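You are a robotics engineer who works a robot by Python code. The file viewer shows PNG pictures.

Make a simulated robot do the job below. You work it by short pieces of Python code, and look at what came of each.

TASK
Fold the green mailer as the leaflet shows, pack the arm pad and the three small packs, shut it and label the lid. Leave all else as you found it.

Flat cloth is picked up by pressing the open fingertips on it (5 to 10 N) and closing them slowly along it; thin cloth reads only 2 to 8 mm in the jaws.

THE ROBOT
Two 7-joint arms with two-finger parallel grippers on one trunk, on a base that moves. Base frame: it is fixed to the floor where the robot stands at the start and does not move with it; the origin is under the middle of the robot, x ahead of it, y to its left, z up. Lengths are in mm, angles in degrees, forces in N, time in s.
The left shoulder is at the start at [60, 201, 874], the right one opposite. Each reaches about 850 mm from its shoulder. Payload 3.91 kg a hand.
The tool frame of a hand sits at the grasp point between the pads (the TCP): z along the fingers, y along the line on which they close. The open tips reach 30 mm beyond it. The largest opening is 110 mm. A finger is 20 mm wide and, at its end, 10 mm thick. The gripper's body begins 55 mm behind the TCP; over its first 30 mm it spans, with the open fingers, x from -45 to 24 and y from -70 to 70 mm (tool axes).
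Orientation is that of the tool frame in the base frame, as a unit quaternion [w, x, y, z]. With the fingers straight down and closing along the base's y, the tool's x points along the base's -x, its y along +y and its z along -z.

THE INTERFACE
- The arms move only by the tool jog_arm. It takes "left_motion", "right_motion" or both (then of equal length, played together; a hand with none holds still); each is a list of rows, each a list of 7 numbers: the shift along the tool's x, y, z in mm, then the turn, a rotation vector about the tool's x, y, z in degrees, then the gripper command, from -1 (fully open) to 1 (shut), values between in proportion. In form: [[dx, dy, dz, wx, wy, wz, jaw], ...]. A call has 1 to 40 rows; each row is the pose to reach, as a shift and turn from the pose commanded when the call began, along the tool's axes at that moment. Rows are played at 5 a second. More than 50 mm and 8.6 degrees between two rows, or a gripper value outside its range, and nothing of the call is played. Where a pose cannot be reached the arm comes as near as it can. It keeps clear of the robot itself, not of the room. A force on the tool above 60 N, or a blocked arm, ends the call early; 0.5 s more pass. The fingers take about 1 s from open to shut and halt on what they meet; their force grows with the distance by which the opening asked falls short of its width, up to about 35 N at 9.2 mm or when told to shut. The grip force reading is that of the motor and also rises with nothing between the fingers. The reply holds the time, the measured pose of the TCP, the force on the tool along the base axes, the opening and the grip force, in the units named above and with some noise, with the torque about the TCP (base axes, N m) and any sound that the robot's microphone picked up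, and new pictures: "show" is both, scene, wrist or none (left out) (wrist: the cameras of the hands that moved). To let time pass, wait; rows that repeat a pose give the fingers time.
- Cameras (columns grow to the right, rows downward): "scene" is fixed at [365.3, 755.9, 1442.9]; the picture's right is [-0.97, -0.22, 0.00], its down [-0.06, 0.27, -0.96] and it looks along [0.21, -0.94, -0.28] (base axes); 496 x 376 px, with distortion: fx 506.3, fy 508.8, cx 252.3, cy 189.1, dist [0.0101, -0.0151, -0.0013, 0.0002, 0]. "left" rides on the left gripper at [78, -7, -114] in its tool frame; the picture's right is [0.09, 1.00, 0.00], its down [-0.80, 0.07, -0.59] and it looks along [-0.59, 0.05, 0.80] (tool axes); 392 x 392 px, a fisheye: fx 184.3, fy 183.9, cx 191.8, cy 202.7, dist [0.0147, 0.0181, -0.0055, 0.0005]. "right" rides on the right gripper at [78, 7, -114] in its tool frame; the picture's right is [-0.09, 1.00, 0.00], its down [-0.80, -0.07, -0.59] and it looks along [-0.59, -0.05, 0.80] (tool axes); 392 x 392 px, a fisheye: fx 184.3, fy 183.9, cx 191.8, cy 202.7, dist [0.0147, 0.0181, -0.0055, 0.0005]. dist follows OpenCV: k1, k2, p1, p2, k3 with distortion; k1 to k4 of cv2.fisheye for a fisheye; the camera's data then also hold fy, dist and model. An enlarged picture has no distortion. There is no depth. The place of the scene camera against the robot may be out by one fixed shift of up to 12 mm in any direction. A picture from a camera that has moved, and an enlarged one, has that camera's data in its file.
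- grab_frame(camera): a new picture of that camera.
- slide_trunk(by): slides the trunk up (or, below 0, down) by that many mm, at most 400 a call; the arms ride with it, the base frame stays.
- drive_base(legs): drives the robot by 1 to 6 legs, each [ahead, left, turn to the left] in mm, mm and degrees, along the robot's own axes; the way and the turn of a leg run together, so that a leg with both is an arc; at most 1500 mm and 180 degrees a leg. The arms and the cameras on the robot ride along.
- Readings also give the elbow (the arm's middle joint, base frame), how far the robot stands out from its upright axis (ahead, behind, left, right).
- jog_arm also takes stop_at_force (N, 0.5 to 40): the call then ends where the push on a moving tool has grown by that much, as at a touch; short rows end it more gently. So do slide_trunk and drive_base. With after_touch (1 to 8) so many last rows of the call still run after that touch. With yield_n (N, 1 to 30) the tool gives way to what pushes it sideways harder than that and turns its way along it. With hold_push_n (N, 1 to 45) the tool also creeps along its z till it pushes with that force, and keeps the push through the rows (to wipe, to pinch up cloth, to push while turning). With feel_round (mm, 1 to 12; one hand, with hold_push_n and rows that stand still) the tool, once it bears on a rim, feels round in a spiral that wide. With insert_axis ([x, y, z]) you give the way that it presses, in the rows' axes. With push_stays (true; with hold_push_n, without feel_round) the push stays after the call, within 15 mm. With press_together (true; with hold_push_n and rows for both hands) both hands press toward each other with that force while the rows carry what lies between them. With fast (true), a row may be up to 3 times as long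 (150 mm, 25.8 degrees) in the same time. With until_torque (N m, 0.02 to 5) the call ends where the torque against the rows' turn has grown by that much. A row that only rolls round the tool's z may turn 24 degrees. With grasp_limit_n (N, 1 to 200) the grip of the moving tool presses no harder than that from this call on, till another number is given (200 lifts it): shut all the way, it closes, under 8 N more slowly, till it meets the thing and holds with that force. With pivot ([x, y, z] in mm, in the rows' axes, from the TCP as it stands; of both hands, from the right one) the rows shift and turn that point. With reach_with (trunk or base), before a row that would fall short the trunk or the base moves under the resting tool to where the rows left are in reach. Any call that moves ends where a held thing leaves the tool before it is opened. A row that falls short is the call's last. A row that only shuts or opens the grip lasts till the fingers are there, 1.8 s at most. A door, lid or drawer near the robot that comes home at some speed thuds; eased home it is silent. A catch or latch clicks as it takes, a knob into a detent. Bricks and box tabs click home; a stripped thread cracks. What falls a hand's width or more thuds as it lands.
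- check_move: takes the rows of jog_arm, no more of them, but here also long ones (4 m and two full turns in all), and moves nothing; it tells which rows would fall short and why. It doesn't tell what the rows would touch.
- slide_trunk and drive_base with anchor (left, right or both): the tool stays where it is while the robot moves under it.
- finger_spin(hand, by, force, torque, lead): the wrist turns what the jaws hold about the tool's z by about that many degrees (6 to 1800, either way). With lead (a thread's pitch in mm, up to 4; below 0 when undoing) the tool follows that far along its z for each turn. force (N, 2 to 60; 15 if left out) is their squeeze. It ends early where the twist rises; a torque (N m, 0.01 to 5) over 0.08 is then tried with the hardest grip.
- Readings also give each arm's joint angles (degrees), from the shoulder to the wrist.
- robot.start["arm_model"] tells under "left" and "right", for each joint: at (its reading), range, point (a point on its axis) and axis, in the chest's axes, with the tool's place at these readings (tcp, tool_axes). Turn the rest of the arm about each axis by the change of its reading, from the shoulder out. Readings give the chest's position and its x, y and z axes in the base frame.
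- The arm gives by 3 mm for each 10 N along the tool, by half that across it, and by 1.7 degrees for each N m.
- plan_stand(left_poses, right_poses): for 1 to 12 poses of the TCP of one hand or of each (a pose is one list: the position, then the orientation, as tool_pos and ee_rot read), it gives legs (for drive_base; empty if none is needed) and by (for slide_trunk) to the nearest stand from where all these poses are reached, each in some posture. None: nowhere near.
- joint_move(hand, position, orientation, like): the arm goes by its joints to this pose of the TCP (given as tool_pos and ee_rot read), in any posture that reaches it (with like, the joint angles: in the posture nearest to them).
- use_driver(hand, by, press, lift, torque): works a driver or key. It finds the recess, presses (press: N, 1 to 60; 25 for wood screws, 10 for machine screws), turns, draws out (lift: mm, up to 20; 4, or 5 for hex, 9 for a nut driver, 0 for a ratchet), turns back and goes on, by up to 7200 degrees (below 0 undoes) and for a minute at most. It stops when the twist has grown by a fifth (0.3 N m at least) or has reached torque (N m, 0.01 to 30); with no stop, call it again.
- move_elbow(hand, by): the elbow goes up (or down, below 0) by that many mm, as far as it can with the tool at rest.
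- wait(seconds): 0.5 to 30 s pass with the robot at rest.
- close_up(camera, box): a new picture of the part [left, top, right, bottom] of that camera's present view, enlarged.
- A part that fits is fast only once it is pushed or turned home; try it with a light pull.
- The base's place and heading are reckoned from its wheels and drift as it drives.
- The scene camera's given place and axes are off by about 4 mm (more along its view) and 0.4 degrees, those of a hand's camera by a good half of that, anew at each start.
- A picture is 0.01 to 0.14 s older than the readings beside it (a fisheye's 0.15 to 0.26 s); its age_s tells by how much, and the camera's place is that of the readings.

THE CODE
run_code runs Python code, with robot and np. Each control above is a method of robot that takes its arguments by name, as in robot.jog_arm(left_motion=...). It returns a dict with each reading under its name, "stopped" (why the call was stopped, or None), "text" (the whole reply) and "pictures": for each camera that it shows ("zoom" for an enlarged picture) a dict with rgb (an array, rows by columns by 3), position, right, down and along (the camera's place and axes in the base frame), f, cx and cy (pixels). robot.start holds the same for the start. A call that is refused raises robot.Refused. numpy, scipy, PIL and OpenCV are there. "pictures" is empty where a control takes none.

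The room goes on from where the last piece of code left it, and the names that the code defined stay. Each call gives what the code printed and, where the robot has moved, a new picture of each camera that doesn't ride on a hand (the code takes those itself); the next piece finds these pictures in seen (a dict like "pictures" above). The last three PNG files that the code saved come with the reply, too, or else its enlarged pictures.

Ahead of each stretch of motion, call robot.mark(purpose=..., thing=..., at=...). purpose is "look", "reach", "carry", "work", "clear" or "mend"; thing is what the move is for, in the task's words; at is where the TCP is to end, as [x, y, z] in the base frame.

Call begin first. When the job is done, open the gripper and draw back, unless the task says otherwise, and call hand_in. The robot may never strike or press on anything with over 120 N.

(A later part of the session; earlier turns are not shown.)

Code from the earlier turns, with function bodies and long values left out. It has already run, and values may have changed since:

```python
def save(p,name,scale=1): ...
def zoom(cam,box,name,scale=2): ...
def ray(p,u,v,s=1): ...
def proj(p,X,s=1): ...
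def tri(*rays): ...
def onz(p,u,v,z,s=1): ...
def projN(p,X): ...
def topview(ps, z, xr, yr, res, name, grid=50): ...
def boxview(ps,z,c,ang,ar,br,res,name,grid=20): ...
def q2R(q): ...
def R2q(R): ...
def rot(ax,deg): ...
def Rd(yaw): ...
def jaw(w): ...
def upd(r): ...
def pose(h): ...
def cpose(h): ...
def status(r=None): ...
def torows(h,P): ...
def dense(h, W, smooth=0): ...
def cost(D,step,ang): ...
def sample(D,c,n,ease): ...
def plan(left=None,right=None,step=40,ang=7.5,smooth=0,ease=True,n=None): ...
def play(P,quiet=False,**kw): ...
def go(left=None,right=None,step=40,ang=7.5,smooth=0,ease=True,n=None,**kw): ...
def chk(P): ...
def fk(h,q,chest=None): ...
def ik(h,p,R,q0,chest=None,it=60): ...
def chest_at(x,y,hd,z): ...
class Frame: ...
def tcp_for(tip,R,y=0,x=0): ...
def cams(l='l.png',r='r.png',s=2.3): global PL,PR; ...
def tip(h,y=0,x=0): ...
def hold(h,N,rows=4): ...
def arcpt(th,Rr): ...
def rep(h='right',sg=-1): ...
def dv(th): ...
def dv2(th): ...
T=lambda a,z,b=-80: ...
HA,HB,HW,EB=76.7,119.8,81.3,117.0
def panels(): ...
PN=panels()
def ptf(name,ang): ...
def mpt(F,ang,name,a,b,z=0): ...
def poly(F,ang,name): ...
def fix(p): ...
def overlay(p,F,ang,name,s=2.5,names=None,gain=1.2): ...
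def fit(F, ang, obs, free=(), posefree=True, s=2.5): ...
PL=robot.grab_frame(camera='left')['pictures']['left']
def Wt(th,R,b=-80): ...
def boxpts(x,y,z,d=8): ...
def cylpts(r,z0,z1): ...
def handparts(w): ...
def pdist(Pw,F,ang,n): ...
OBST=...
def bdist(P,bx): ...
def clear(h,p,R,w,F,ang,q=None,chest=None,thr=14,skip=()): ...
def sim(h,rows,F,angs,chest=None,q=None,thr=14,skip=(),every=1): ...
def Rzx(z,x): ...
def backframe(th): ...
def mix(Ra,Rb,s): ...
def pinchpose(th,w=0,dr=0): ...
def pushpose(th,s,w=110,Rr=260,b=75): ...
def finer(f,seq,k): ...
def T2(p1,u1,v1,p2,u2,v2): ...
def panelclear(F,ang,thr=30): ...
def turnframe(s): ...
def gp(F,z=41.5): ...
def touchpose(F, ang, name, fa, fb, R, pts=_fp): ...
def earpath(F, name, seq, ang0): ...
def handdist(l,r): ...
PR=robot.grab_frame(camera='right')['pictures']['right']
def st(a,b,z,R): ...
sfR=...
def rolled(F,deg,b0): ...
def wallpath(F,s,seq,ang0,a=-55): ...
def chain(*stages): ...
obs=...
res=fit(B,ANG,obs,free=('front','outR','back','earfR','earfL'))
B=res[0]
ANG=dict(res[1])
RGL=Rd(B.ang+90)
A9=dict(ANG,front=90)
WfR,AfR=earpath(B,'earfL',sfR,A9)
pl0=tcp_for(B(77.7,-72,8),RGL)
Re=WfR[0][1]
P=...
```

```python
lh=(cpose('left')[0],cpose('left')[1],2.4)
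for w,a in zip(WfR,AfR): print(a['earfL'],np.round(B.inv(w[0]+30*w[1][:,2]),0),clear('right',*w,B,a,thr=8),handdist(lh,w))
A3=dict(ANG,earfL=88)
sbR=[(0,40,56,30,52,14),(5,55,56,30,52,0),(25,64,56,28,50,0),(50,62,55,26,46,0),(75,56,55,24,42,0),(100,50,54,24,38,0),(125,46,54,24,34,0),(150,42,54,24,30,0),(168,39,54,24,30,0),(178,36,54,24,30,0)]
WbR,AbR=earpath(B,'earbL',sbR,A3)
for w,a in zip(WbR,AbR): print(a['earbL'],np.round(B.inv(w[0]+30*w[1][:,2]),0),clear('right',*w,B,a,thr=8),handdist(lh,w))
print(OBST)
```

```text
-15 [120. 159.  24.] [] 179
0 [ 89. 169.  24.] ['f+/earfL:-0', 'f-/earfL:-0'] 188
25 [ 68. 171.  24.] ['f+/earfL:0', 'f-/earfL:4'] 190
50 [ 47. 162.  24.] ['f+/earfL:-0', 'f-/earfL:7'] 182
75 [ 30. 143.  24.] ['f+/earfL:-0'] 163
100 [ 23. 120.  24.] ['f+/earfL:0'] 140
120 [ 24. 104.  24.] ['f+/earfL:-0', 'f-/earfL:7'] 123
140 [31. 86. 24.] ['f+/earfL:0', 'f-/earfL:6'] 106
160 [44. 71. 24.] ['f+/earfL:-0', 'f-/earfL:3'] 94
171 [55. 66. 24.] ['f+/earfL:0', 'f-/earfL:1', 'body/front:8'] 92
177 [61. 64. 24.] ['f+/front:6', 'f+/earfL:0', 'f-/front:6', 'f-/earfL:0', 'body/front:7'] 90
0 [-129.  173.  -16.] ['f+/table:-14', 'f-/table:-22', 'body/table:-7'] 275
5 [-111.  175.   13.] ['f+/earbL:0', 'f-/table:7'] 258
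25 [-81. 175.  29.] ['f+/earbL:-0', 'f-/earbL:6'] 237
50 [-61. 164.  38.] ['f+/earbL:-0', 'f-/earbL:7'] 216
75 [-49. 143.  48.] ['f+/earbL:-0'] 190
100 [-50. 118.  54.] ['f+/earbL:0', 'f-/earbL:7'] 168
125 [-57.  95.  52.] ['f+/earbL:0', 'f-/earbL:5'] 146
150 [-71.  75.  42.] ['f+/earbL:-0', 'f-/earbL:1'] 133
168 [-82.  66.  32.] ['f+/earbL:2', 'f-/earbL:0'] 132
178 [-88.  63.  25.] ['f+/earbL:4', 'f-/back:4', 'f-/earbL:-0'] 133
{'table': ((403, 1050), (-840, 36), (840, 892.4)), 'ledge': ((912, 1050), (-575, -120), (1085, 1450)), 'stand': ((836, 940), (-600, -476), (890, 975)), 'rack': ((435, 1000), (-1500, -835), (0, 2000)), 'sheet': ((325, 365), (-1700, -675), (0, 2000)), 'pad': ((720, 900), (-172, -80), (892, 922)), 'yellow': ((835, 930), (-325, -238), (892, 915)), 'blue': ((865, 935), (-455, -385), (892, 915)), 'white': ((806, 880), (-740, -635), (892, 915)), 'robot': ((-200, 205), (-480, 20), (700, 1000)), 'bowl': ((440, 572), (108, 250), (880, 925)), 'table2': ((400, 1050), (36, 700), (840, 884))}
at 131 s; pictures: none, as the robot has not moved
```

```python
def Rt(t): return rot(B.a,-t)@Rd(B.ang+180)
Wback,_=earpath(B,'earfL',[(150,90,56,26,32,0),(120,90,64,28,32,2)],ANG)
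Wto=[st(-14,112,36,Rt(34)),st(-45,170,42,Rt(42)),st(-100,210,36,Rt(50)),st(-138,208,23,Rt(52)),st(-138,180,20,Rt(52))]
P=chain(dict(right=WfR[1:],step=15,smooth=4),dict(right=Wback+Wto,step=28,smooth=8))
print(len(P['right']))
n1=len(plan(right=WfR[1:],step=15,smooth=4)['right'])
for w in P['right'][n1:]: print(np.round(B.inv(w[0]+30*w[1][:,2]),0),clear('right',*w,B,A3,thr=10))
sim('right',P['right'],B,A3,every=5,thr=0)
```

```text
27
[47. 70. 25.] ['f-/earfL:-0']
[25. 87. 27.] ['f+/earfL:1', 'f-/earfL:-1']
[  4. 103.  31.] ['f+/earfL:-1', 'f-/earfL:-1']
[-17. 118.  37.] []
[-30. 141.  39.] []
[-42. 164.  41.] []
[-62. 182.  40.] []
[-83. 198.  38.] []
[-106.  210.   34.] []
[-132.  208.   25.] []
[-138.  191.   21.] ['f+/earbL:5']
[-138.  180.   20.] ['f+/earbL:1', 'f-/earbL:9']
0 [ 422. -406.  945.] q [  3  34 -11 115  28  36 -36]  el [ 271. -539. 1394.] []
5 [ 490. -404.  945.] q [  1  41 -12 101  27  43 -30]  el [ 304. -524. 1372.] []
10 [ 507. -339.  945.] q [ -6  45 -11  98  28  40 -23]  el [ 319. -490. 1368.] ['f+/earfL:-1', 'f-/earfL:-1']
15 [ 488. -316.  945.] q [ -5  45  -7 103  31  37 -25]  el [ 316. -494. 1370.] ['f-/earfL:-0']
20 [ 576. -415.  959.] q [  9  51  -8  77  31  61 -31]  el [ 341. -543. 1320.] []
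25 [ 672. -446.  934.] q [ 17  74  -4  35  35  83 -26]  el [ 392. -552. 1190.] []
26 [ 672. -435.  933.] q [ 16  74  -4  37  35  81 -26]  el [ 392. -548. 1193.] []
at 131 s; pictures: none, as the robot has not moved
```

```python
robot.mark(purpose='work',thing='green mailer: right front ear',at=np.round(WfR[-1][0],0).tolist())
r=play(plan(right=WfR[1:],step=14,smooth=4))
ANG['earfL']=175
cams(None,None); overlay(PR,B,ANG,'or.png')
```

```text
t 134.3 stopped: None ['stops so far: 1']
l [ 458.2 -158.2  933.2] z [-0.004, -0.001, -1.0] F [-1.6, 2.4, -0.6] T [0.06, -0.06, -0.16] w 2.4 15.3 q [7.0, 52.0, 34.0, 104.0, -60.0, 55.0, -27.0] el [343.0, 70.0, 1316.0]
r [ 474.7 -311.8  943.3] z [0.011, 0.55, -0.835] F [1.8, -0.6, 0.6] T [-0.03, -0.01, -0.02] w 0.2 26.2 q [-6.0, 44.0, -7.0, 106.0, 33.0, 35.0, -27.0] el [310.0, -494.0, 1374.0]
at 134 s; pictures: scene, or.png
```

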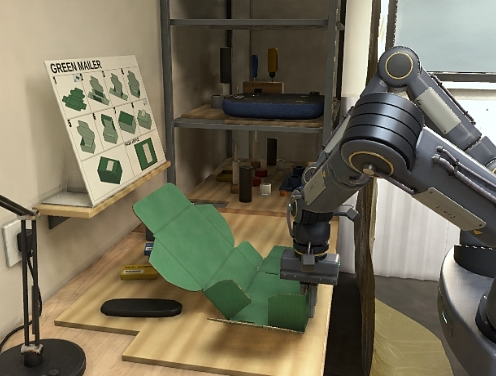

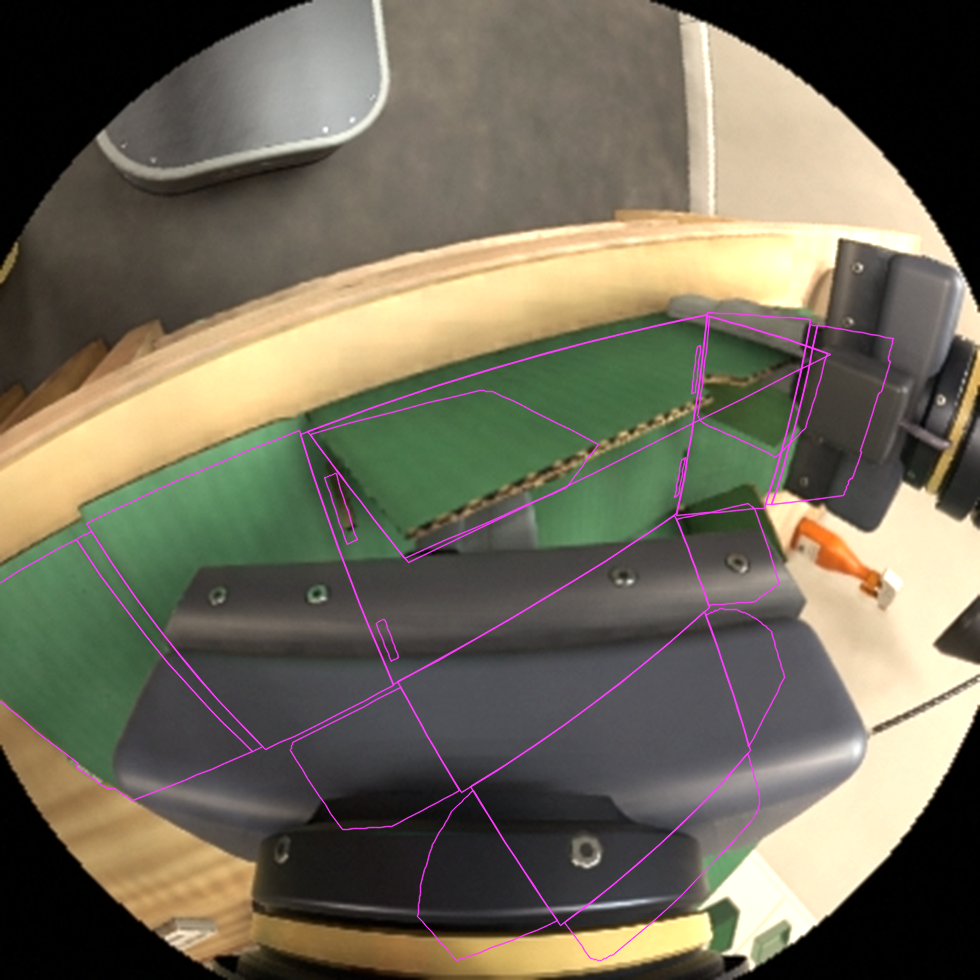

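```python
Wto=[st(-14,112,36,Rt(34)),st(-45,170,42,Rt(42)),st(-100,212,36,Rt(50)),st(-141,209,21,Rt(52)),st(-142,181,17,Rt(52))]
robot.mark(purpose='reach',thing='green mailer: right back ear',at=np.round(Wto[-1][0],0).tolist())
r=play(plan(right=Wback+Wto,step=26,smooth=8))
ANG['earfL']=86
cams(None,None); overlay(PR,B,ANG,'or.png')
p=zoom('scene',[110,180,350,360],'s.png',2.5); overlay(fix(p),B,ANG,'os.png')
```

```text
t 137.2 stopped: None ['stops so far: 1']
l [ 458.9 -159.1  933.3] z [0.001, -0.001, -1.0] F [0.7, -0.6, -0.4] T [-0.07, -0.03, -0.03] w 2.4 15.0 q [7.0, 52.0, 34.0, 104.0, -60.0, 55.0, -27.0] el [346.0, 68.0, 1318.0]
r [ 675.5 -436.5  930.5] z [0.008, 0.782, -0.623] F [0.3, 0.1, -0.2] T [-0.01, -0.04, -0.01] w 0.2 26.2 q [16.0, 74.0, -3.0, 35.0, 33.0, 82.0, -25.0] el [391.0, -548.0, 1189.0]
at 137 s; pictures: scene, or.png, s.png, os.png
```

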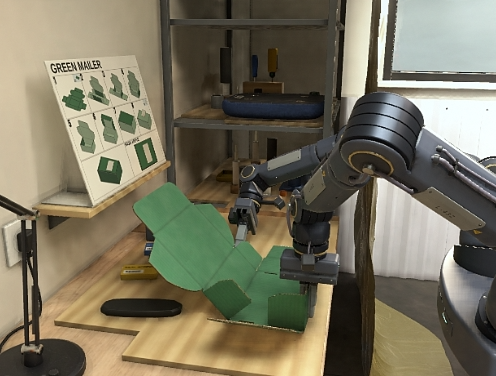

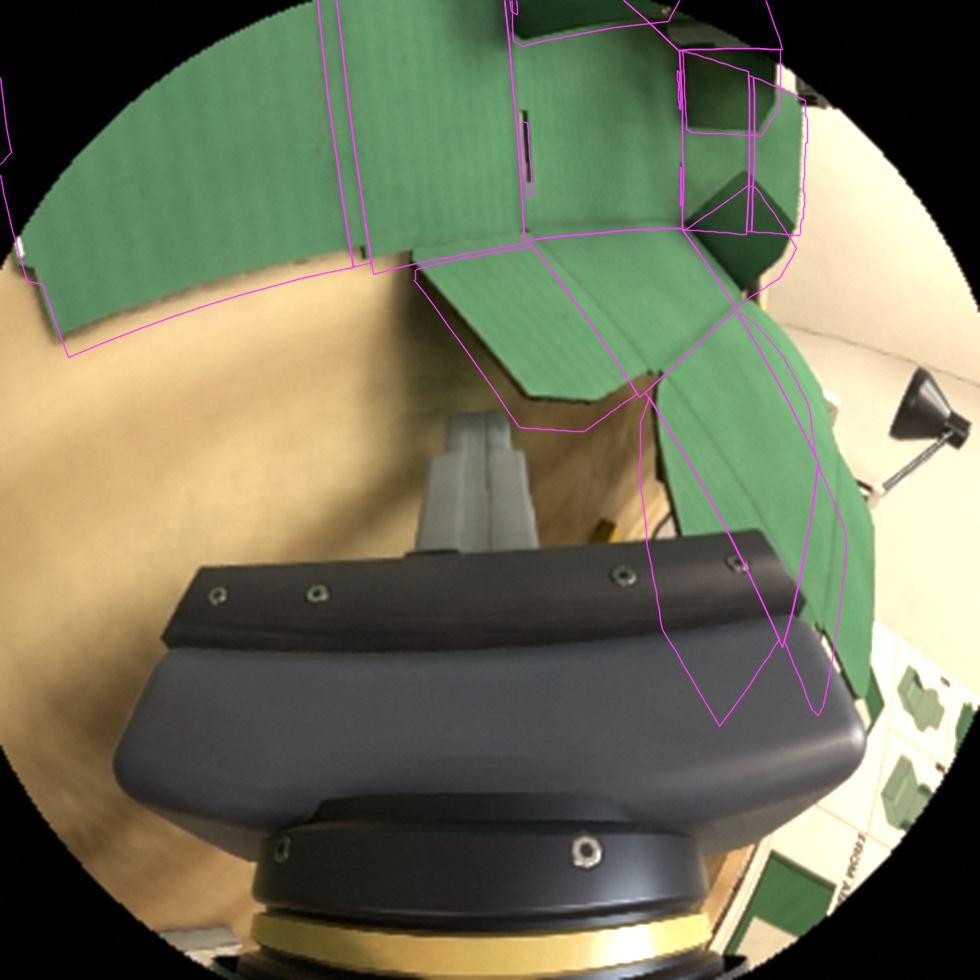

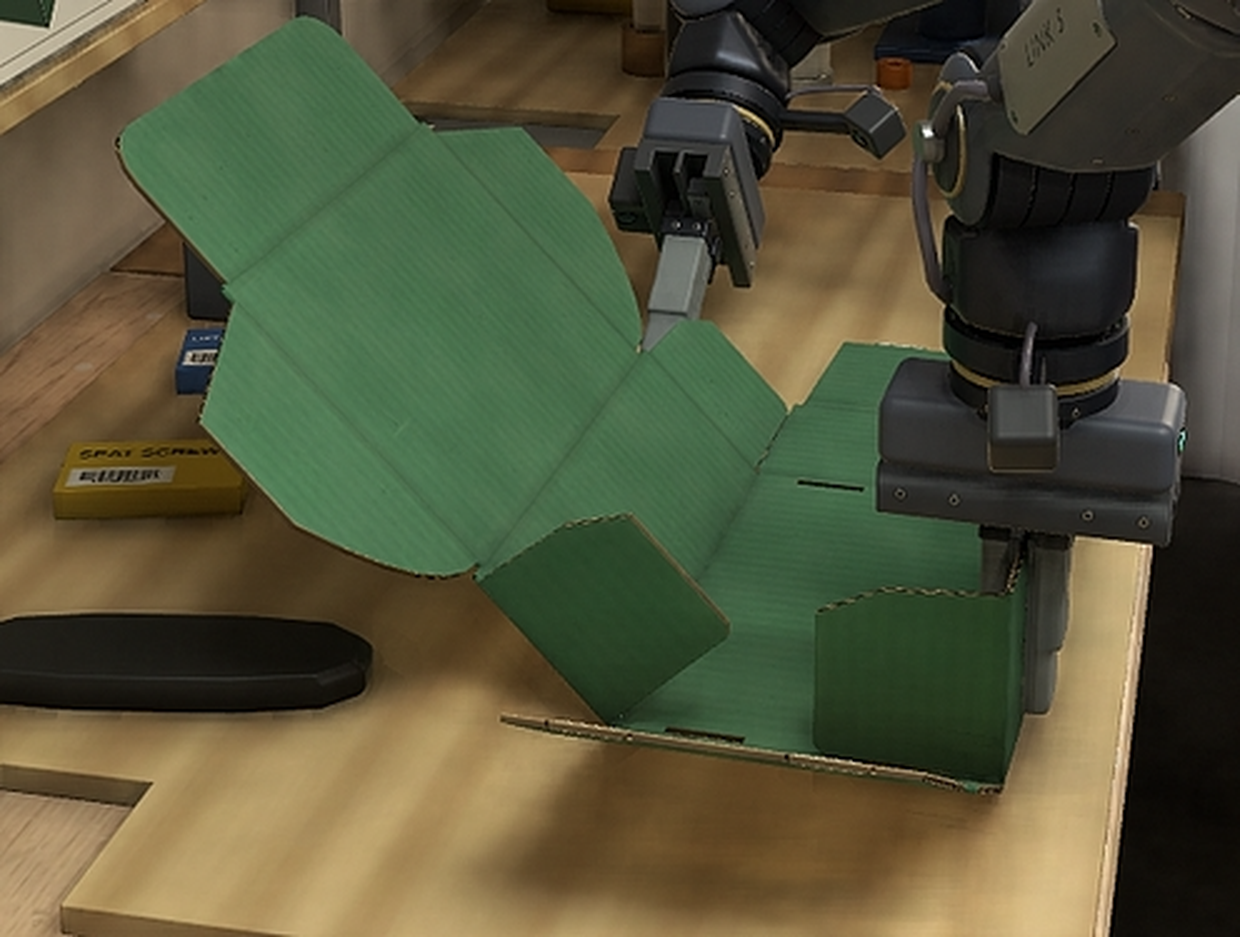

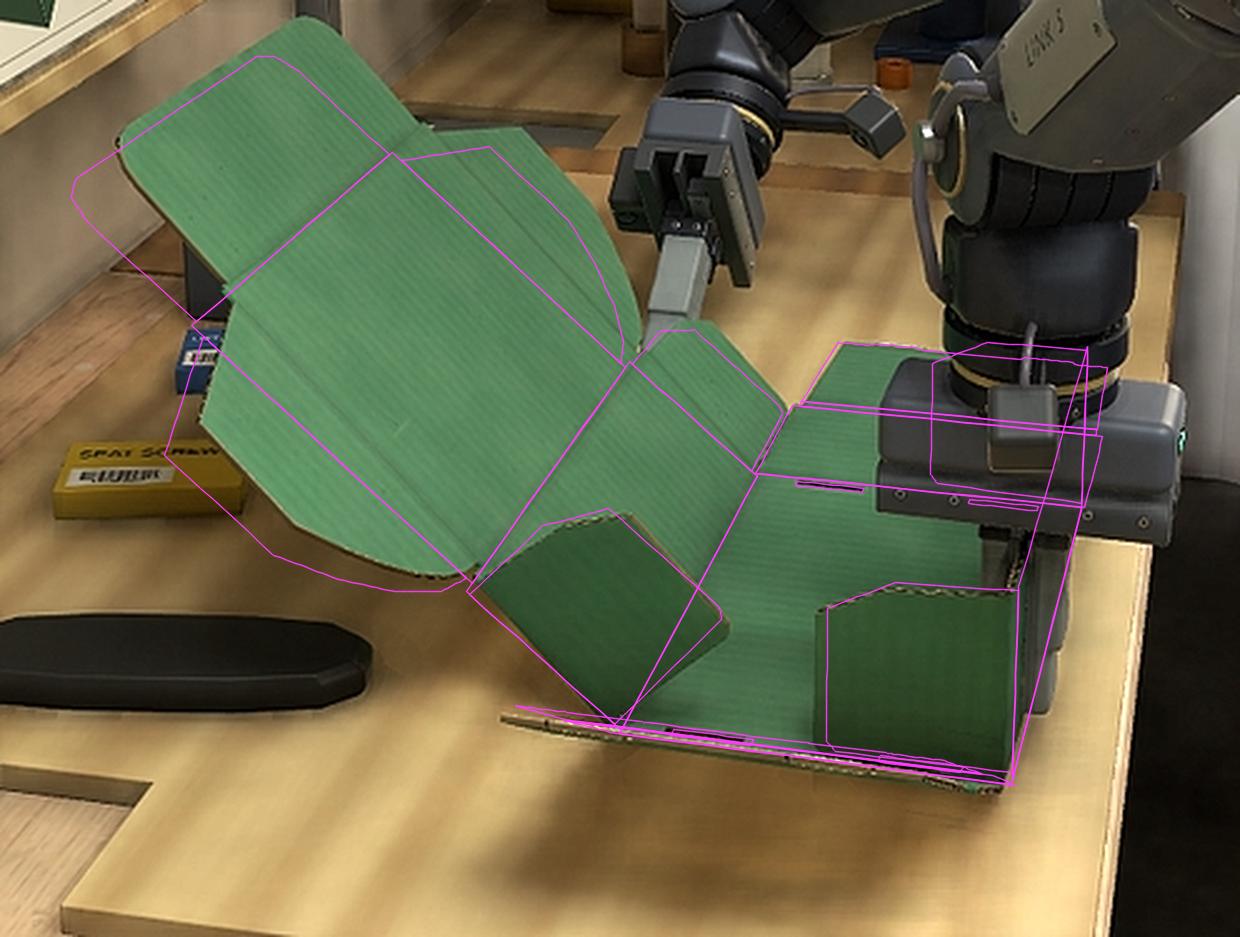

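```python
ps=fix(p)
obs=[(PR,526,232,'base',-76.7,119.8),(PR,60,338,'inL',-71.5,286),(PR,413,262,'earbL',-84.2,188.5),(PR,528,396,'earbL',-140.7,188.5),(PR,588,401,'earbL',-154.2,163),(PR,655,372,'back',-158,117),(PR,526,147,'base',-40.5,113.7),
     (PL,788,367,'base',-40.5,-113.7),(ps,228,292,'lid',-307.5,-110),(ps,430,126,'lid',-307.5,110)]
res=fit(B,ANG,obs,free=('back','lid'))
B2=res[0]
sbR=[(0,50,56,30,52,0),(6,58,56,30,52,0),(25,65,56,28,50,0),(50,62,55,26,46,0),(75,56,55,24,42,0),(100,50,54,24,38,0),(125,46,54,24,34,0),(150,42,54,24,30,0),(168,39,54,24,30,0),(178,36,54,24,30,0)]
WbR,AbR=earpath(B2,'earbL',sbR,ANG)
for w,a in zip(WbR,AbR): print(a['earbL'],np.round(B2.inv(w[0]+30*w[1][:,2]),0),clear('right',*w,B2,a,thr=8))
```

```text
fit [ 533.  -229.4  894.6] -181.41 {'back': 46.1, 'lid': -1.0} res [1.6 2.5 0.4 1.3 4.3 2.  0.2 1.8 0.2 1.1]
0 [-119.  173.    4.] ['f+/earbL:-0', 'f+/table:6', 'f-/table:-2']
6 [-108.  175.   16.] ['f+/earbL:1']
25 [-80. 175.  29.] ['f+/earbL:0', 'f-/earbL:6']
50 [-61. 164.  38.] ['f+/earbL:0', 'f-/earbL:7']
75 [-49. 143.  48.] ['f+/earbL:-0']
100 [-50. 118.  54.] ['f+/earbL:-0', 'f-/earbL:7']
125 [-57.  95.  52.] ['f+/earbL:-0', 'f-/earbL:5']
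150 [-71.  75.  42.] ['f+/earbL:-0', 'f-/earbL:1']
168 [-82.  66.  32.] ['f+/earbL:2', 'f-/earbL:-0']
178 [-88.  63.  25.] ['f+/earbL:4', 'f-/back:4', 'f-/earbL:0']
at 137 s; pictures: none, as the robot has not moved
```

```python
B=B2; ANG=dict(res[1])
robot.mark(purpose='work',thing='green mailer: right back ear',at=np.round(WbR[-1][0],0).tolist())
r=play(plan(right=WbR[1:4],step=13,smooth=4))
cams(None,None); A=dict(ANG,earbL=50,back=62); overlay(PR,B,A,'or.png')
```

```text
t 139.5 stopped: None ['stops so far: 1']
l [ 458.7 -159.   933.1] z [-0.0, -0.006, -1.0] F [-2.0, 0.6, -1.3] T [-0.05, 0.04, -0.25] w 2.4 15.4 q [8.0, 52.0, 34.0, 104.0, -60.0, 55.0, -28.0] el [344.0, 71.0, 1316.0]
r [ 588.5 -418.2  953.9] z [0.024, 0.715, -0.699] F [2.0, -0.2, -0.5] T [-0.01, -0.04, -0.04] w 0.2 25.7 q [11.0, 54.0, -6.0, 73.0, 34.0, 64.0, -32.0] el [346.0, -552.0, 1300.0]
at 139 s; pictures: scene, or.png
```

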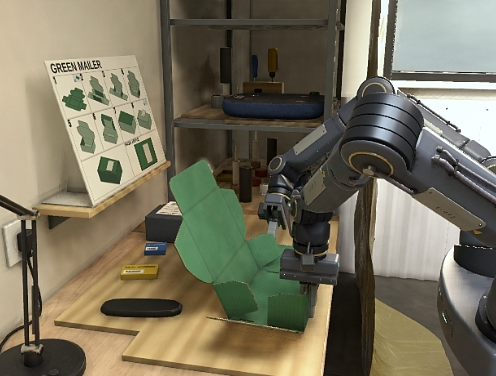

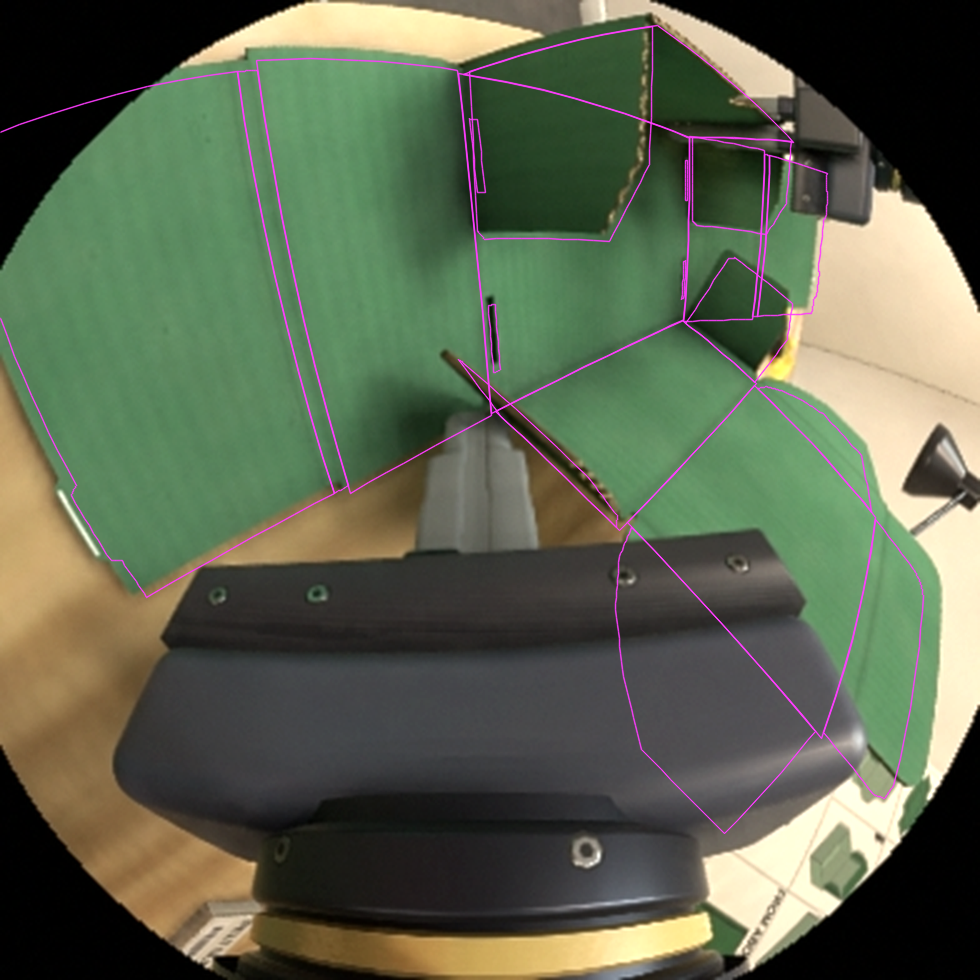

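```python
r=play(plan(right=WbR[4:],step=13,smooth=4))
cams(None,None); A=dict(ANG,earbL=175,back=38); overlay(PR,B,A,'or.png')
```

```text
t 142.3 stopped: None ['stops so far: 1']
l [ 458.2 -158.2  933. ] z [-0.003, -0.003, -1.0] F [0.3, 0.2, -0.2] T [0.04, -0.03, 0.11] w 2.4 15.1 q [7.0, 52.0, 34.0, 104.0, -60.0, 55.0, -27.0] el [342.0, 70.0, 1318.0]
r [ 619.8 -311.8  945.6] z [0.012, 0.493, -0.87] F [-1.2, -2.0, 1.6] T [-0.05, -0.05, -0.01] w 0.2 26.1 q [-9.0, 60.0, -13.0, 68.0, 26.0, 54.0, -12.0] el [365.0, -450.0, 1310.0]
at 142 s; pictures: scene, or.png
```

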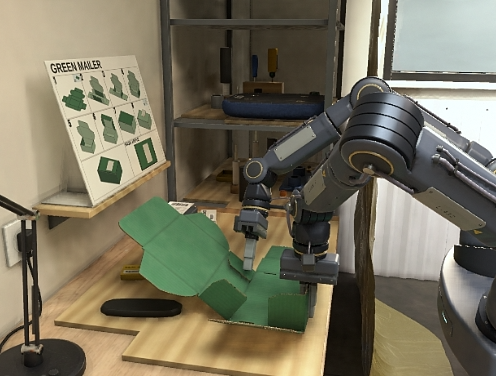

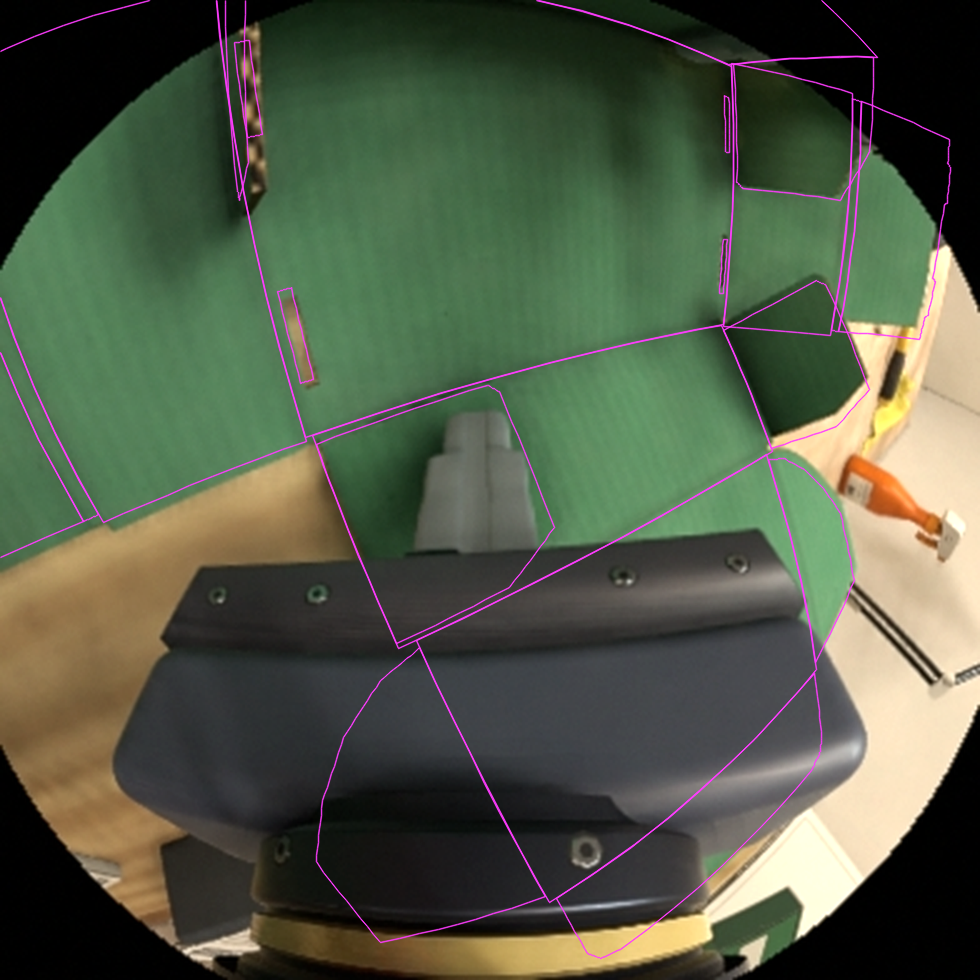

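```python
A4=dict(ANG,earbL=88,back=44)
Wo,_=earpath(B,'earbL',[(150,41,54,24,30,0),(122,43,55,26,30,0),(96,44,56,30,28,3)],ANG)
RGR=Rd(B.ang+90)
def earpt(phi,e=41,u=77.8):
    f=np.radians(phi); return -HA-u*np.sin(f)+e*np.cos(f), u*np.cos(f)+e*np.sin(f)
def twoear(phi,w=72,b=118,da=0,dz=0,e=41):
    a,z=earpt(phi,e); return (tcp_for(B(a+w/2+da,b,z+dz),RGR),RGR,w)
Ro=Wo[-1][1]
print(np.round(B.inv(Wo[-1][0]+30*Ro[:,2])))
Wup=[(tcp_for(B(-60,142,80),mix(Ro,RGR,0.1)),mix(Ro,RGR,0.1),0),(tcp_for(B(-66,140,116),mix(Ro,RGR,0.35)),mix(Ro,RGR,0.35),20),(tcp_for(B(-76,126,122),mix(Ro,RGR,0.75)),mix(Ro,RGR,0.75),60),twoear(46,da=-12,dz=26)]
P=chain(dict(right=Wo,step=18,ease=False),dict(right=Wup,step=25,smooth=6))
print(len(P['right']))
lh=(cpose('left')[0],cpose('left')[1],2.4)
for w in P['right']: print(np.round(B.inv(w[0]+30*w[1][:,2]),0),round(w[2]),clear('right',*w,B,A4,thr=12),handdist(lh,w))
sim('right',P['right'],B,A4,every=4,thr=0)
for phi in (46,35,25,15,8,3,0):
    w=twoear(phi); print(phi,np.round(B.inv(w[0]+30*w[1][:,2]),1),clear('right',*w,B,dict(A4,back=90-phi),thr=25),handdist(lh,w))
print({k:(np.round(v.min(0)),np.round(v.max(0))) for k,v in handparts(72).items()})
```

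```text
[-59. 126.  62.]
19
[-78.  71.  36.] 0 ['f-/earbL:-1', 'body/earbL:7'] 131
[-69.  81.  46.] 0 ['f+/earbL:9', 'f-/earbL:-1'] 133
[-62.  93.  54.] 0 ['f+/earbL:2', 'f-/earbL:-1'] 139
[-59. 109.  59.] 0 ['f+/earbL:-1', 'f-/earbL:-1'] 149
[-59. 126.  62.] 0 ['f+/earbL:-1', 'f-/earbL:4'] 162
[-59. 133.  70.] 0 ['f+/earbL:1', 'f-/earbL:10'] 167
[-61. 142.  83.] 2 ['f+/earbL:10'] 173
[-63. 141.  94.] 8 ['f+/earbL:9'] 160
[-64. 140. 106.] 14 [] 145
[-66. 140. 116.] 21 [] 131
[-69. 137. 117.] 29 [] 118
[-71. 134. 118.] 37 [] 109
[-73. 131. 120.] 44 [] 103
[-74. 129. 121.] 52 [] 98
[-76. 126. 122.] 60 [] 91
[-77. 124. 118.] 64 [] 90
[-79. 121. 114.] 68 [] 93
[-80. 119. 111.] 70 [] 98
[-80. 118. 110.] 72 [] 102
0 [ 608. -317.  957.] q [ -8  57 -13  72  26  54 -13]  el [ 359. -456. 1322.] ['f-/earbL:-1']
4 [ 588. -371.  983.] q [ -6  50 -15  77  23  56 -16]  el [ 335. -480. 1350.] ['f+/earbL:-1']
8 [ 591. -382. 1028.] q [-17  45 -26  79  22  56  13]  el [ 307. -450. 1383.] []
12 [ 599. -368. 1043.] q [-29  48 -38  76  21  58  47]  el [ 301. -395. 1386.] []
16 [ 608. -353. 1039.] q [-35  57 -47  68  22  66  79]  el [ 313. -341. 1361.] []
18 [ 610. -349. 1034.] q [-36  60 -49  65  23  69  87]  el [ 319. -329. 1349.] []
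46 [-68.2 118.   83.5] ['f+/earbL:-1', 'f-/earbL:18'] 92
35 [-51.7 118.   87.2] ['f+/earbL:-1', 'f-/earfL:25'] 79
25 [-36.4 118.   87.8] ['f+/earbL:-1', 'f-/earfL:18'] 67
15 [-21.2 118.   85.8] ['f+/earbL:-1', 'f-/earfL:9'] 56
8 [-10.9 118.   82.7] ['f+/earbL:-1', 'f-/earfL:4'] 51
3 [ -3.8 118.   79.8] ['f+/earbL:-1', 'f-/earfL:1', 'body/lid:25', 'body/flapL:25'] 46
0 [  0.3 118.   77.8] ['f+/earbL:-1', 'f-/earfL:-1', 'body/lid:20', 'body/tuck:24', 'body/flapL:20'] 43
{'f+': (array([-10.,  36., -55.]), array([10., 51., 30.])), 'f-': (array([-10., -51., -55.]), array([ 10., -36.,  30.])), 'body': (array([ -55.,  -58., -245.]), array([ 55.,  58., -55.])), 'cam': (array([  35.,  -22., -143.]), array([ 106.,   22., -104.]))}
at 142 s; pictures: none, as the robot has not moved
```

```python
robot.mark(purpose='reach',thing='green mailer: right ears, to hold the long walls up',at=np.round(Wup[-1][0],0).tolist())
r=play(P)
ANG=dict(A4)
cams(None,None); overlay(PR,B,ANG,'or.png')
p=zoom('scene',[110,160,350,340],'s.png',2.5); ps=fix(p); overlay(ps,B,ANG,'os.png')
```

```text
t 147.0 stopped: None ['stops so far: 1']
l [ 458.2 -158.   932.9] z [-0.001, -0.001, -1.0] F [-0.3, -0.7, 0.1] T [0.01, -0.04, 0.02] w 2.4 15.7 q [7.0, 52.0, 34.0, 104.0, -60.0, 55.0, -27.0] el [342.0, 70.0, 1318.0]
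r [ 610.5 -347.2 1034. ] z [-0.002, -0.007, -1.0] F [-0.1, -0.2, 0.3] T [0.01, -0.03, -0.01] w 74.7 0.0 q [-36.0, 60.0, -49.0, 65.0, 22.0, 69.0, 88.0] el [318.0, -328.0, 1350.0]
at 147 s; pictures: scene, or.png, s.png, os.png
```

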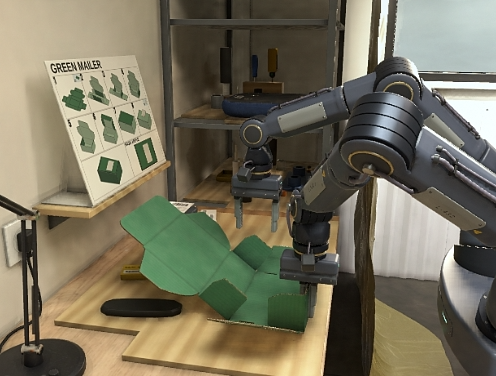

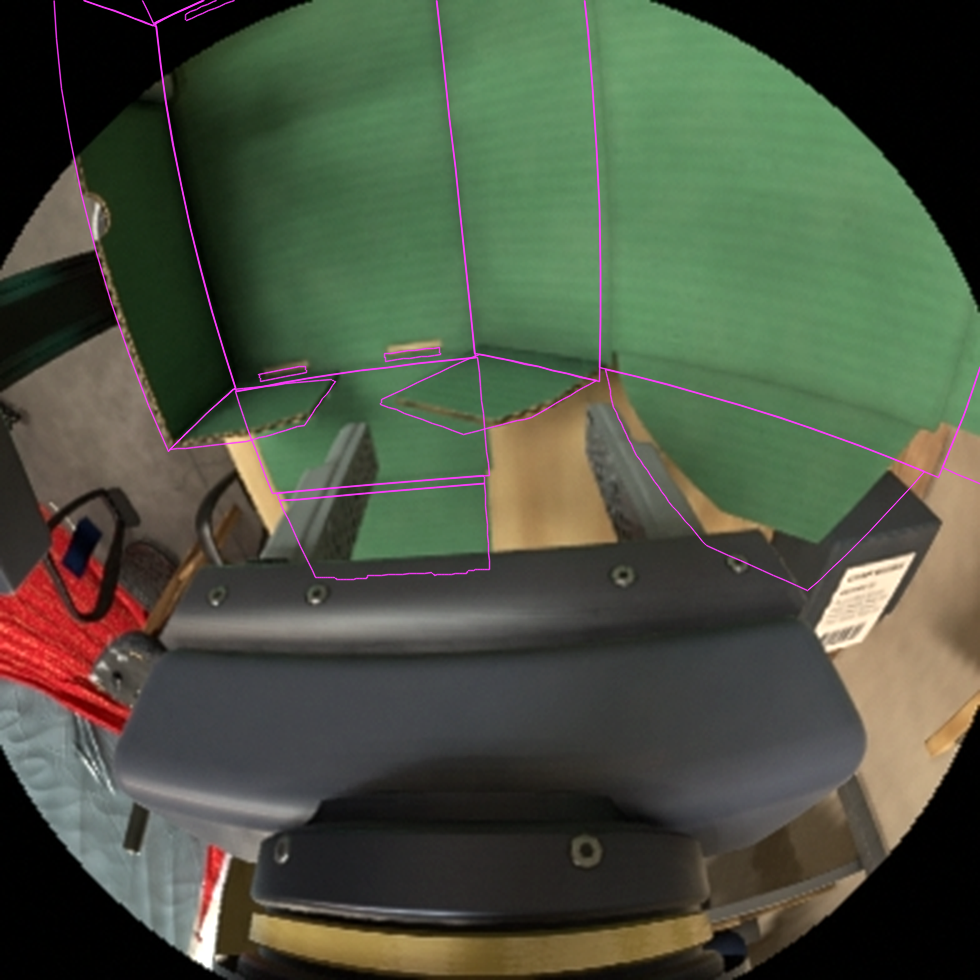

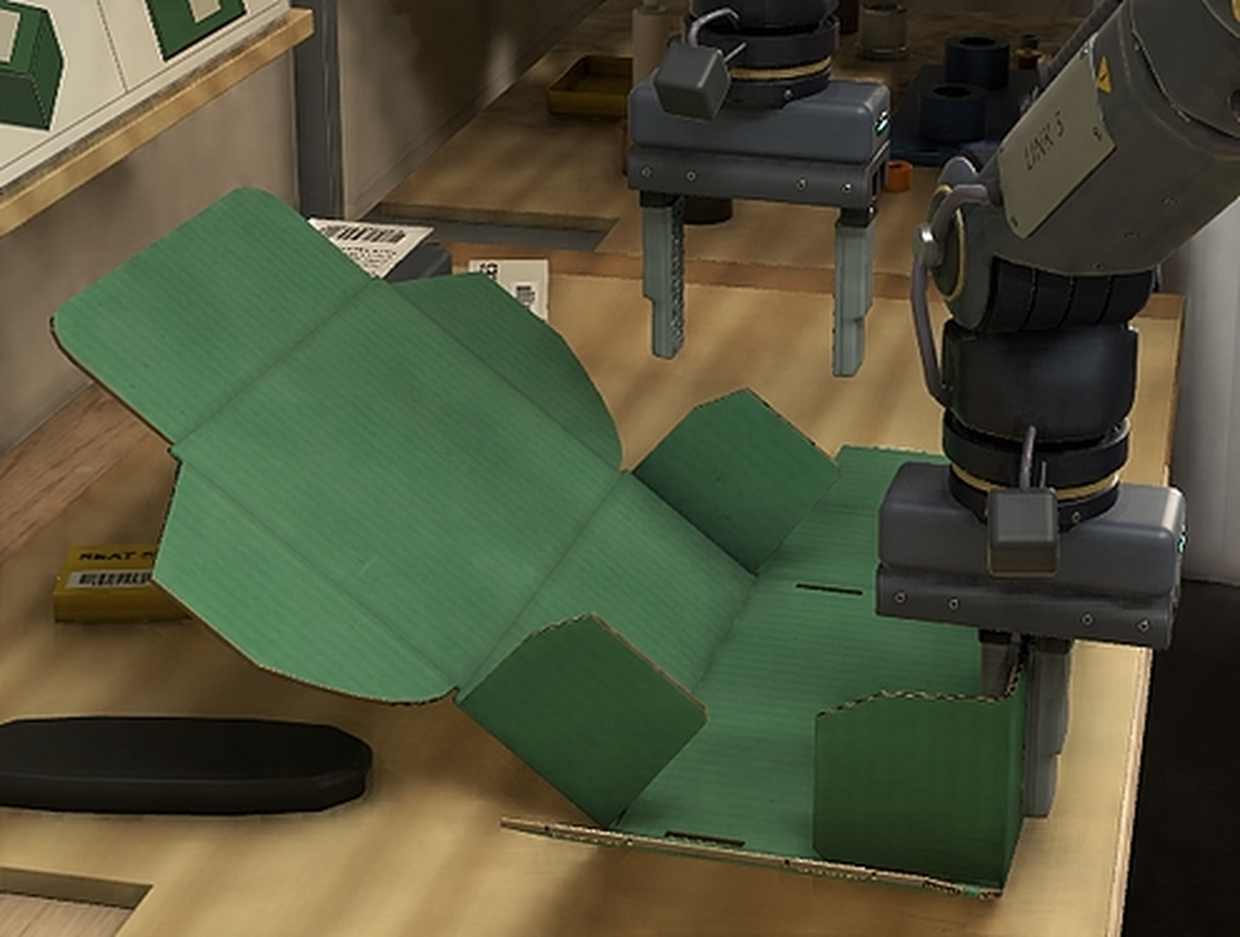

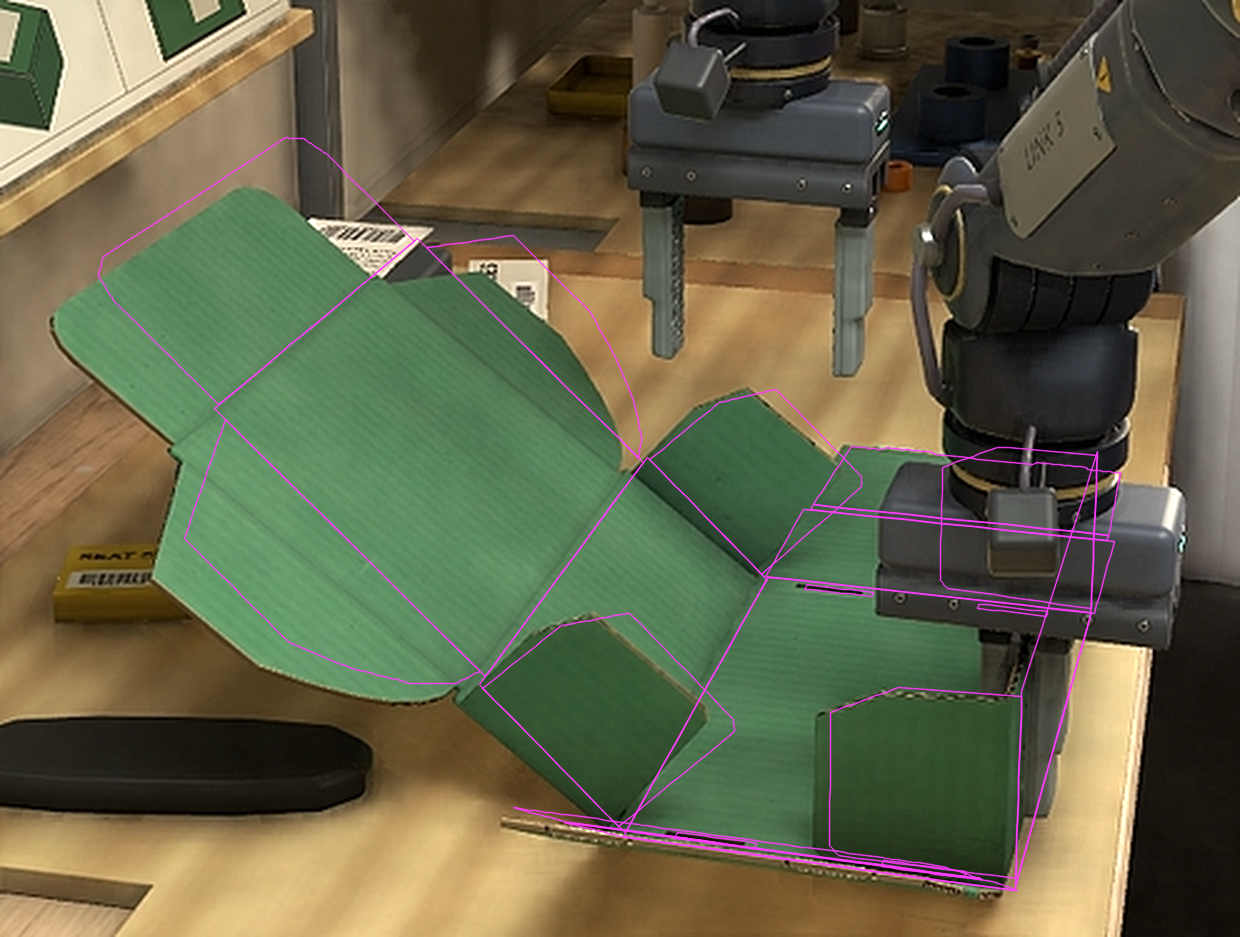

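```python
z1=zoom('right',[55,115,265,205],'z1.png',2.5); print(z1['rgb'].shape)
z2=zoom('left',[170,100,392,220],'z2.png',2.5); print(z2['rgb'].shape)
```

```text
(392, 392, 3)
(392, 392, 3)
at 147 s; pictures: z1.png, z2.png
```

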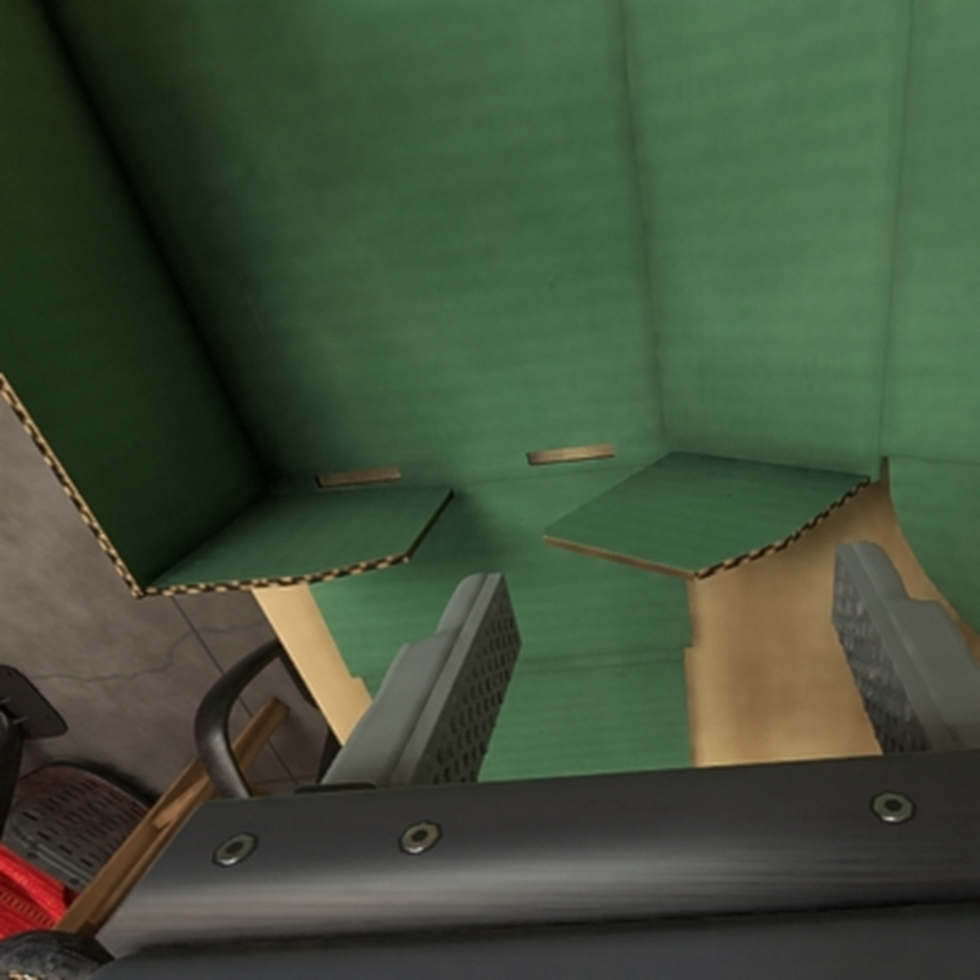

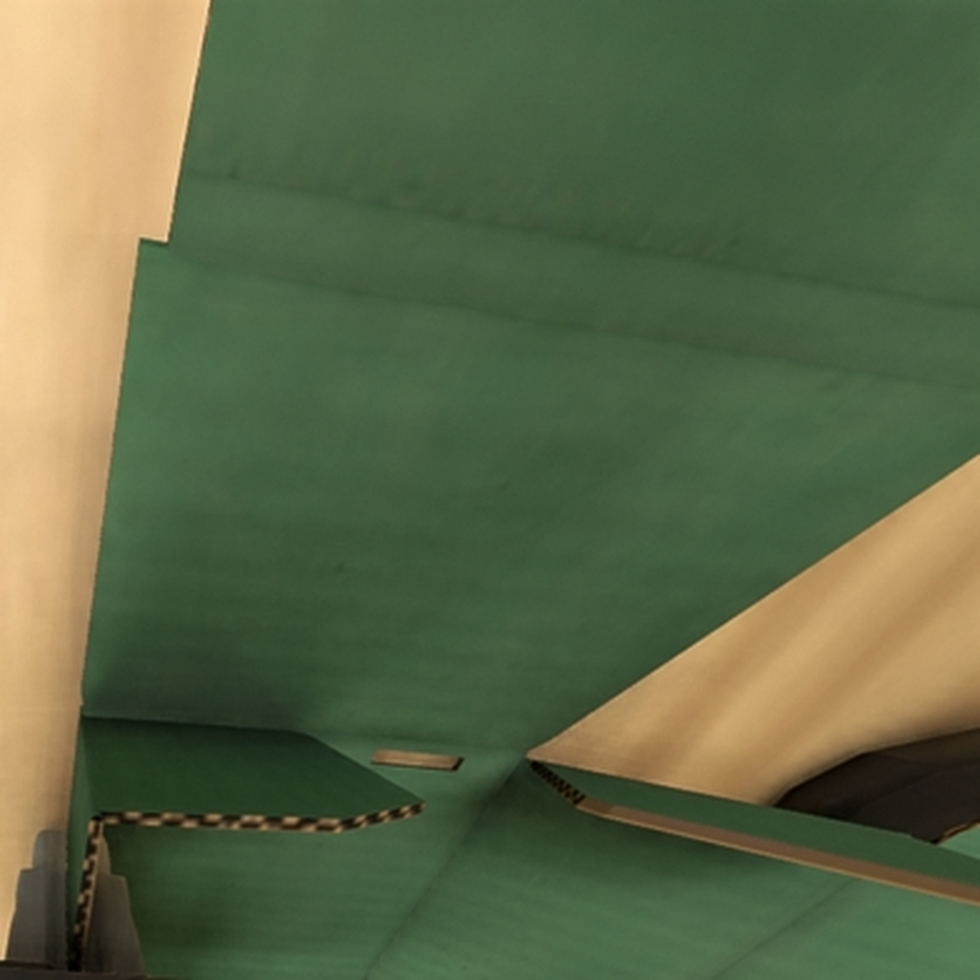

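```python
obsR=[(z1,571,454,'base',-40.5,113.7),(z1,358,477,'base',40.5,113.7),(z1,143,590,'front',158,117),(z1,870,478,'earbL',-156.2,117),(z1,698,574,'earbL',-140.7,188.5),(z1,545,537,'earbL',-82,187),
     (z1,408,555,'earfL',140.7,188.5),(z1,452,490,'earfL',82,187),(z1,686,648,'outL',-78,203.7),(z1,352,677,'outL',78,203.7)]
obsL=[(z2,417,760,'base',-40.5,-113.7),(z2,528,754,'base',-77.5,-119),(z2,139,238,'outR',78,-203.7),(z2,100,820,'front',158,-117),(z2,423,805,'earfR',140.7,-188.5)]
r1=fit(B,ANG,obsR,free=('back','earbL','earfL','front'))
r2=fit(B,ANG,obsR+obsL,free=('back','earbL','earfL','front','earfR','outR'))
for F_,A_ in (r1,r2):
    print(np.round(mpt(F_,A_,'earbL',-154.5,158),1),np.round(mpt(F_,A_,'earfL',154.5,158),1),np.round(mpt(F_,dict(A_,back=88),'earbL',-154.5,158),1))
```

```text
fit [ 534.4 -225.9  894.6] -180.98 {'back': 37.2, 'earbL': 87.0, 'earfL': 85.8, 'front': 92.4} res [0.9 1.3 0.6 1.2 0.6 0.6 0.8 1.3 2.4 1.2]
fit [ 535.3 -227.3  894.6] -181.26 {'back': 37.3, 'earbL': 88.4, 'earfL': 87.2, 'front': 91.6, 'earfR': 90.9, 'outR': 40.9} res [0.9 0.1 1.6 2.6 0.7 0.7 0.3 1.2 3.4 1.7 2.7 2.5 0.5 3.2 1. ]
[ 646.2 -347.   974.3] [ 499.7 -345.3  970.6] [ 570.8 -345.7  973.8]
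[ 646.5 -347.9  974.3] [ 499.1 -345.6  971.2] [ 571.2 -346.2  973.8]
at 147 s; pictures: none, as the robot has not moved
```

```python
B=r1[0]; ANG=dict(r1[1]); ANG.update(front=90,outR=38); RGR=Rd(B.ang+90)
bb=B.inv(np.array([535,-346.,970]))[1]; print(bb)
W2=[twoear(53,b=bb,da=-7,dz=6)]+[twoear(f,b=bb) for f in (53,46,38,30,22)]
robot.mark(purpose='work',thing='green mailer: back wall upright by its ear',at=np.round(twoear(3,b=bb)[0],0).tolist())
r=play(plan(right=W2,step=9,smooth=3))
ANG['back']=68
cams(None,None); overlay(PR,B,ANG,'or.png')
```

```text
120.06451597889748
t 149.5 stopped: None ['stops so far: 1']
l [ 458.2 -158.   932.8] z [-0.001, -0.001, -1.0] F [0.7, 0.3, -0.7] T [0.05, -0.06, -0.04] w 2.4 15.4 q [7.0, 52.0, 34.0, 104.0, -60.0, 55.0, -27.0] el [342.0, 70.0, 1318.0]
r [ 565.2 -346.2 1013.2] z [-0.0, -0.006, -1.0] F [-0.1, -0.6, 0.5] T [-0.02, -0.04, 0.04] w 72.1 0.2 q [-41.0, 57.0, -50.0, 80.0, 23.0, 61.0, 86.0] el [294.0, -319.0, 1372.0]
at 150 s; pictures: scene, or.png
```

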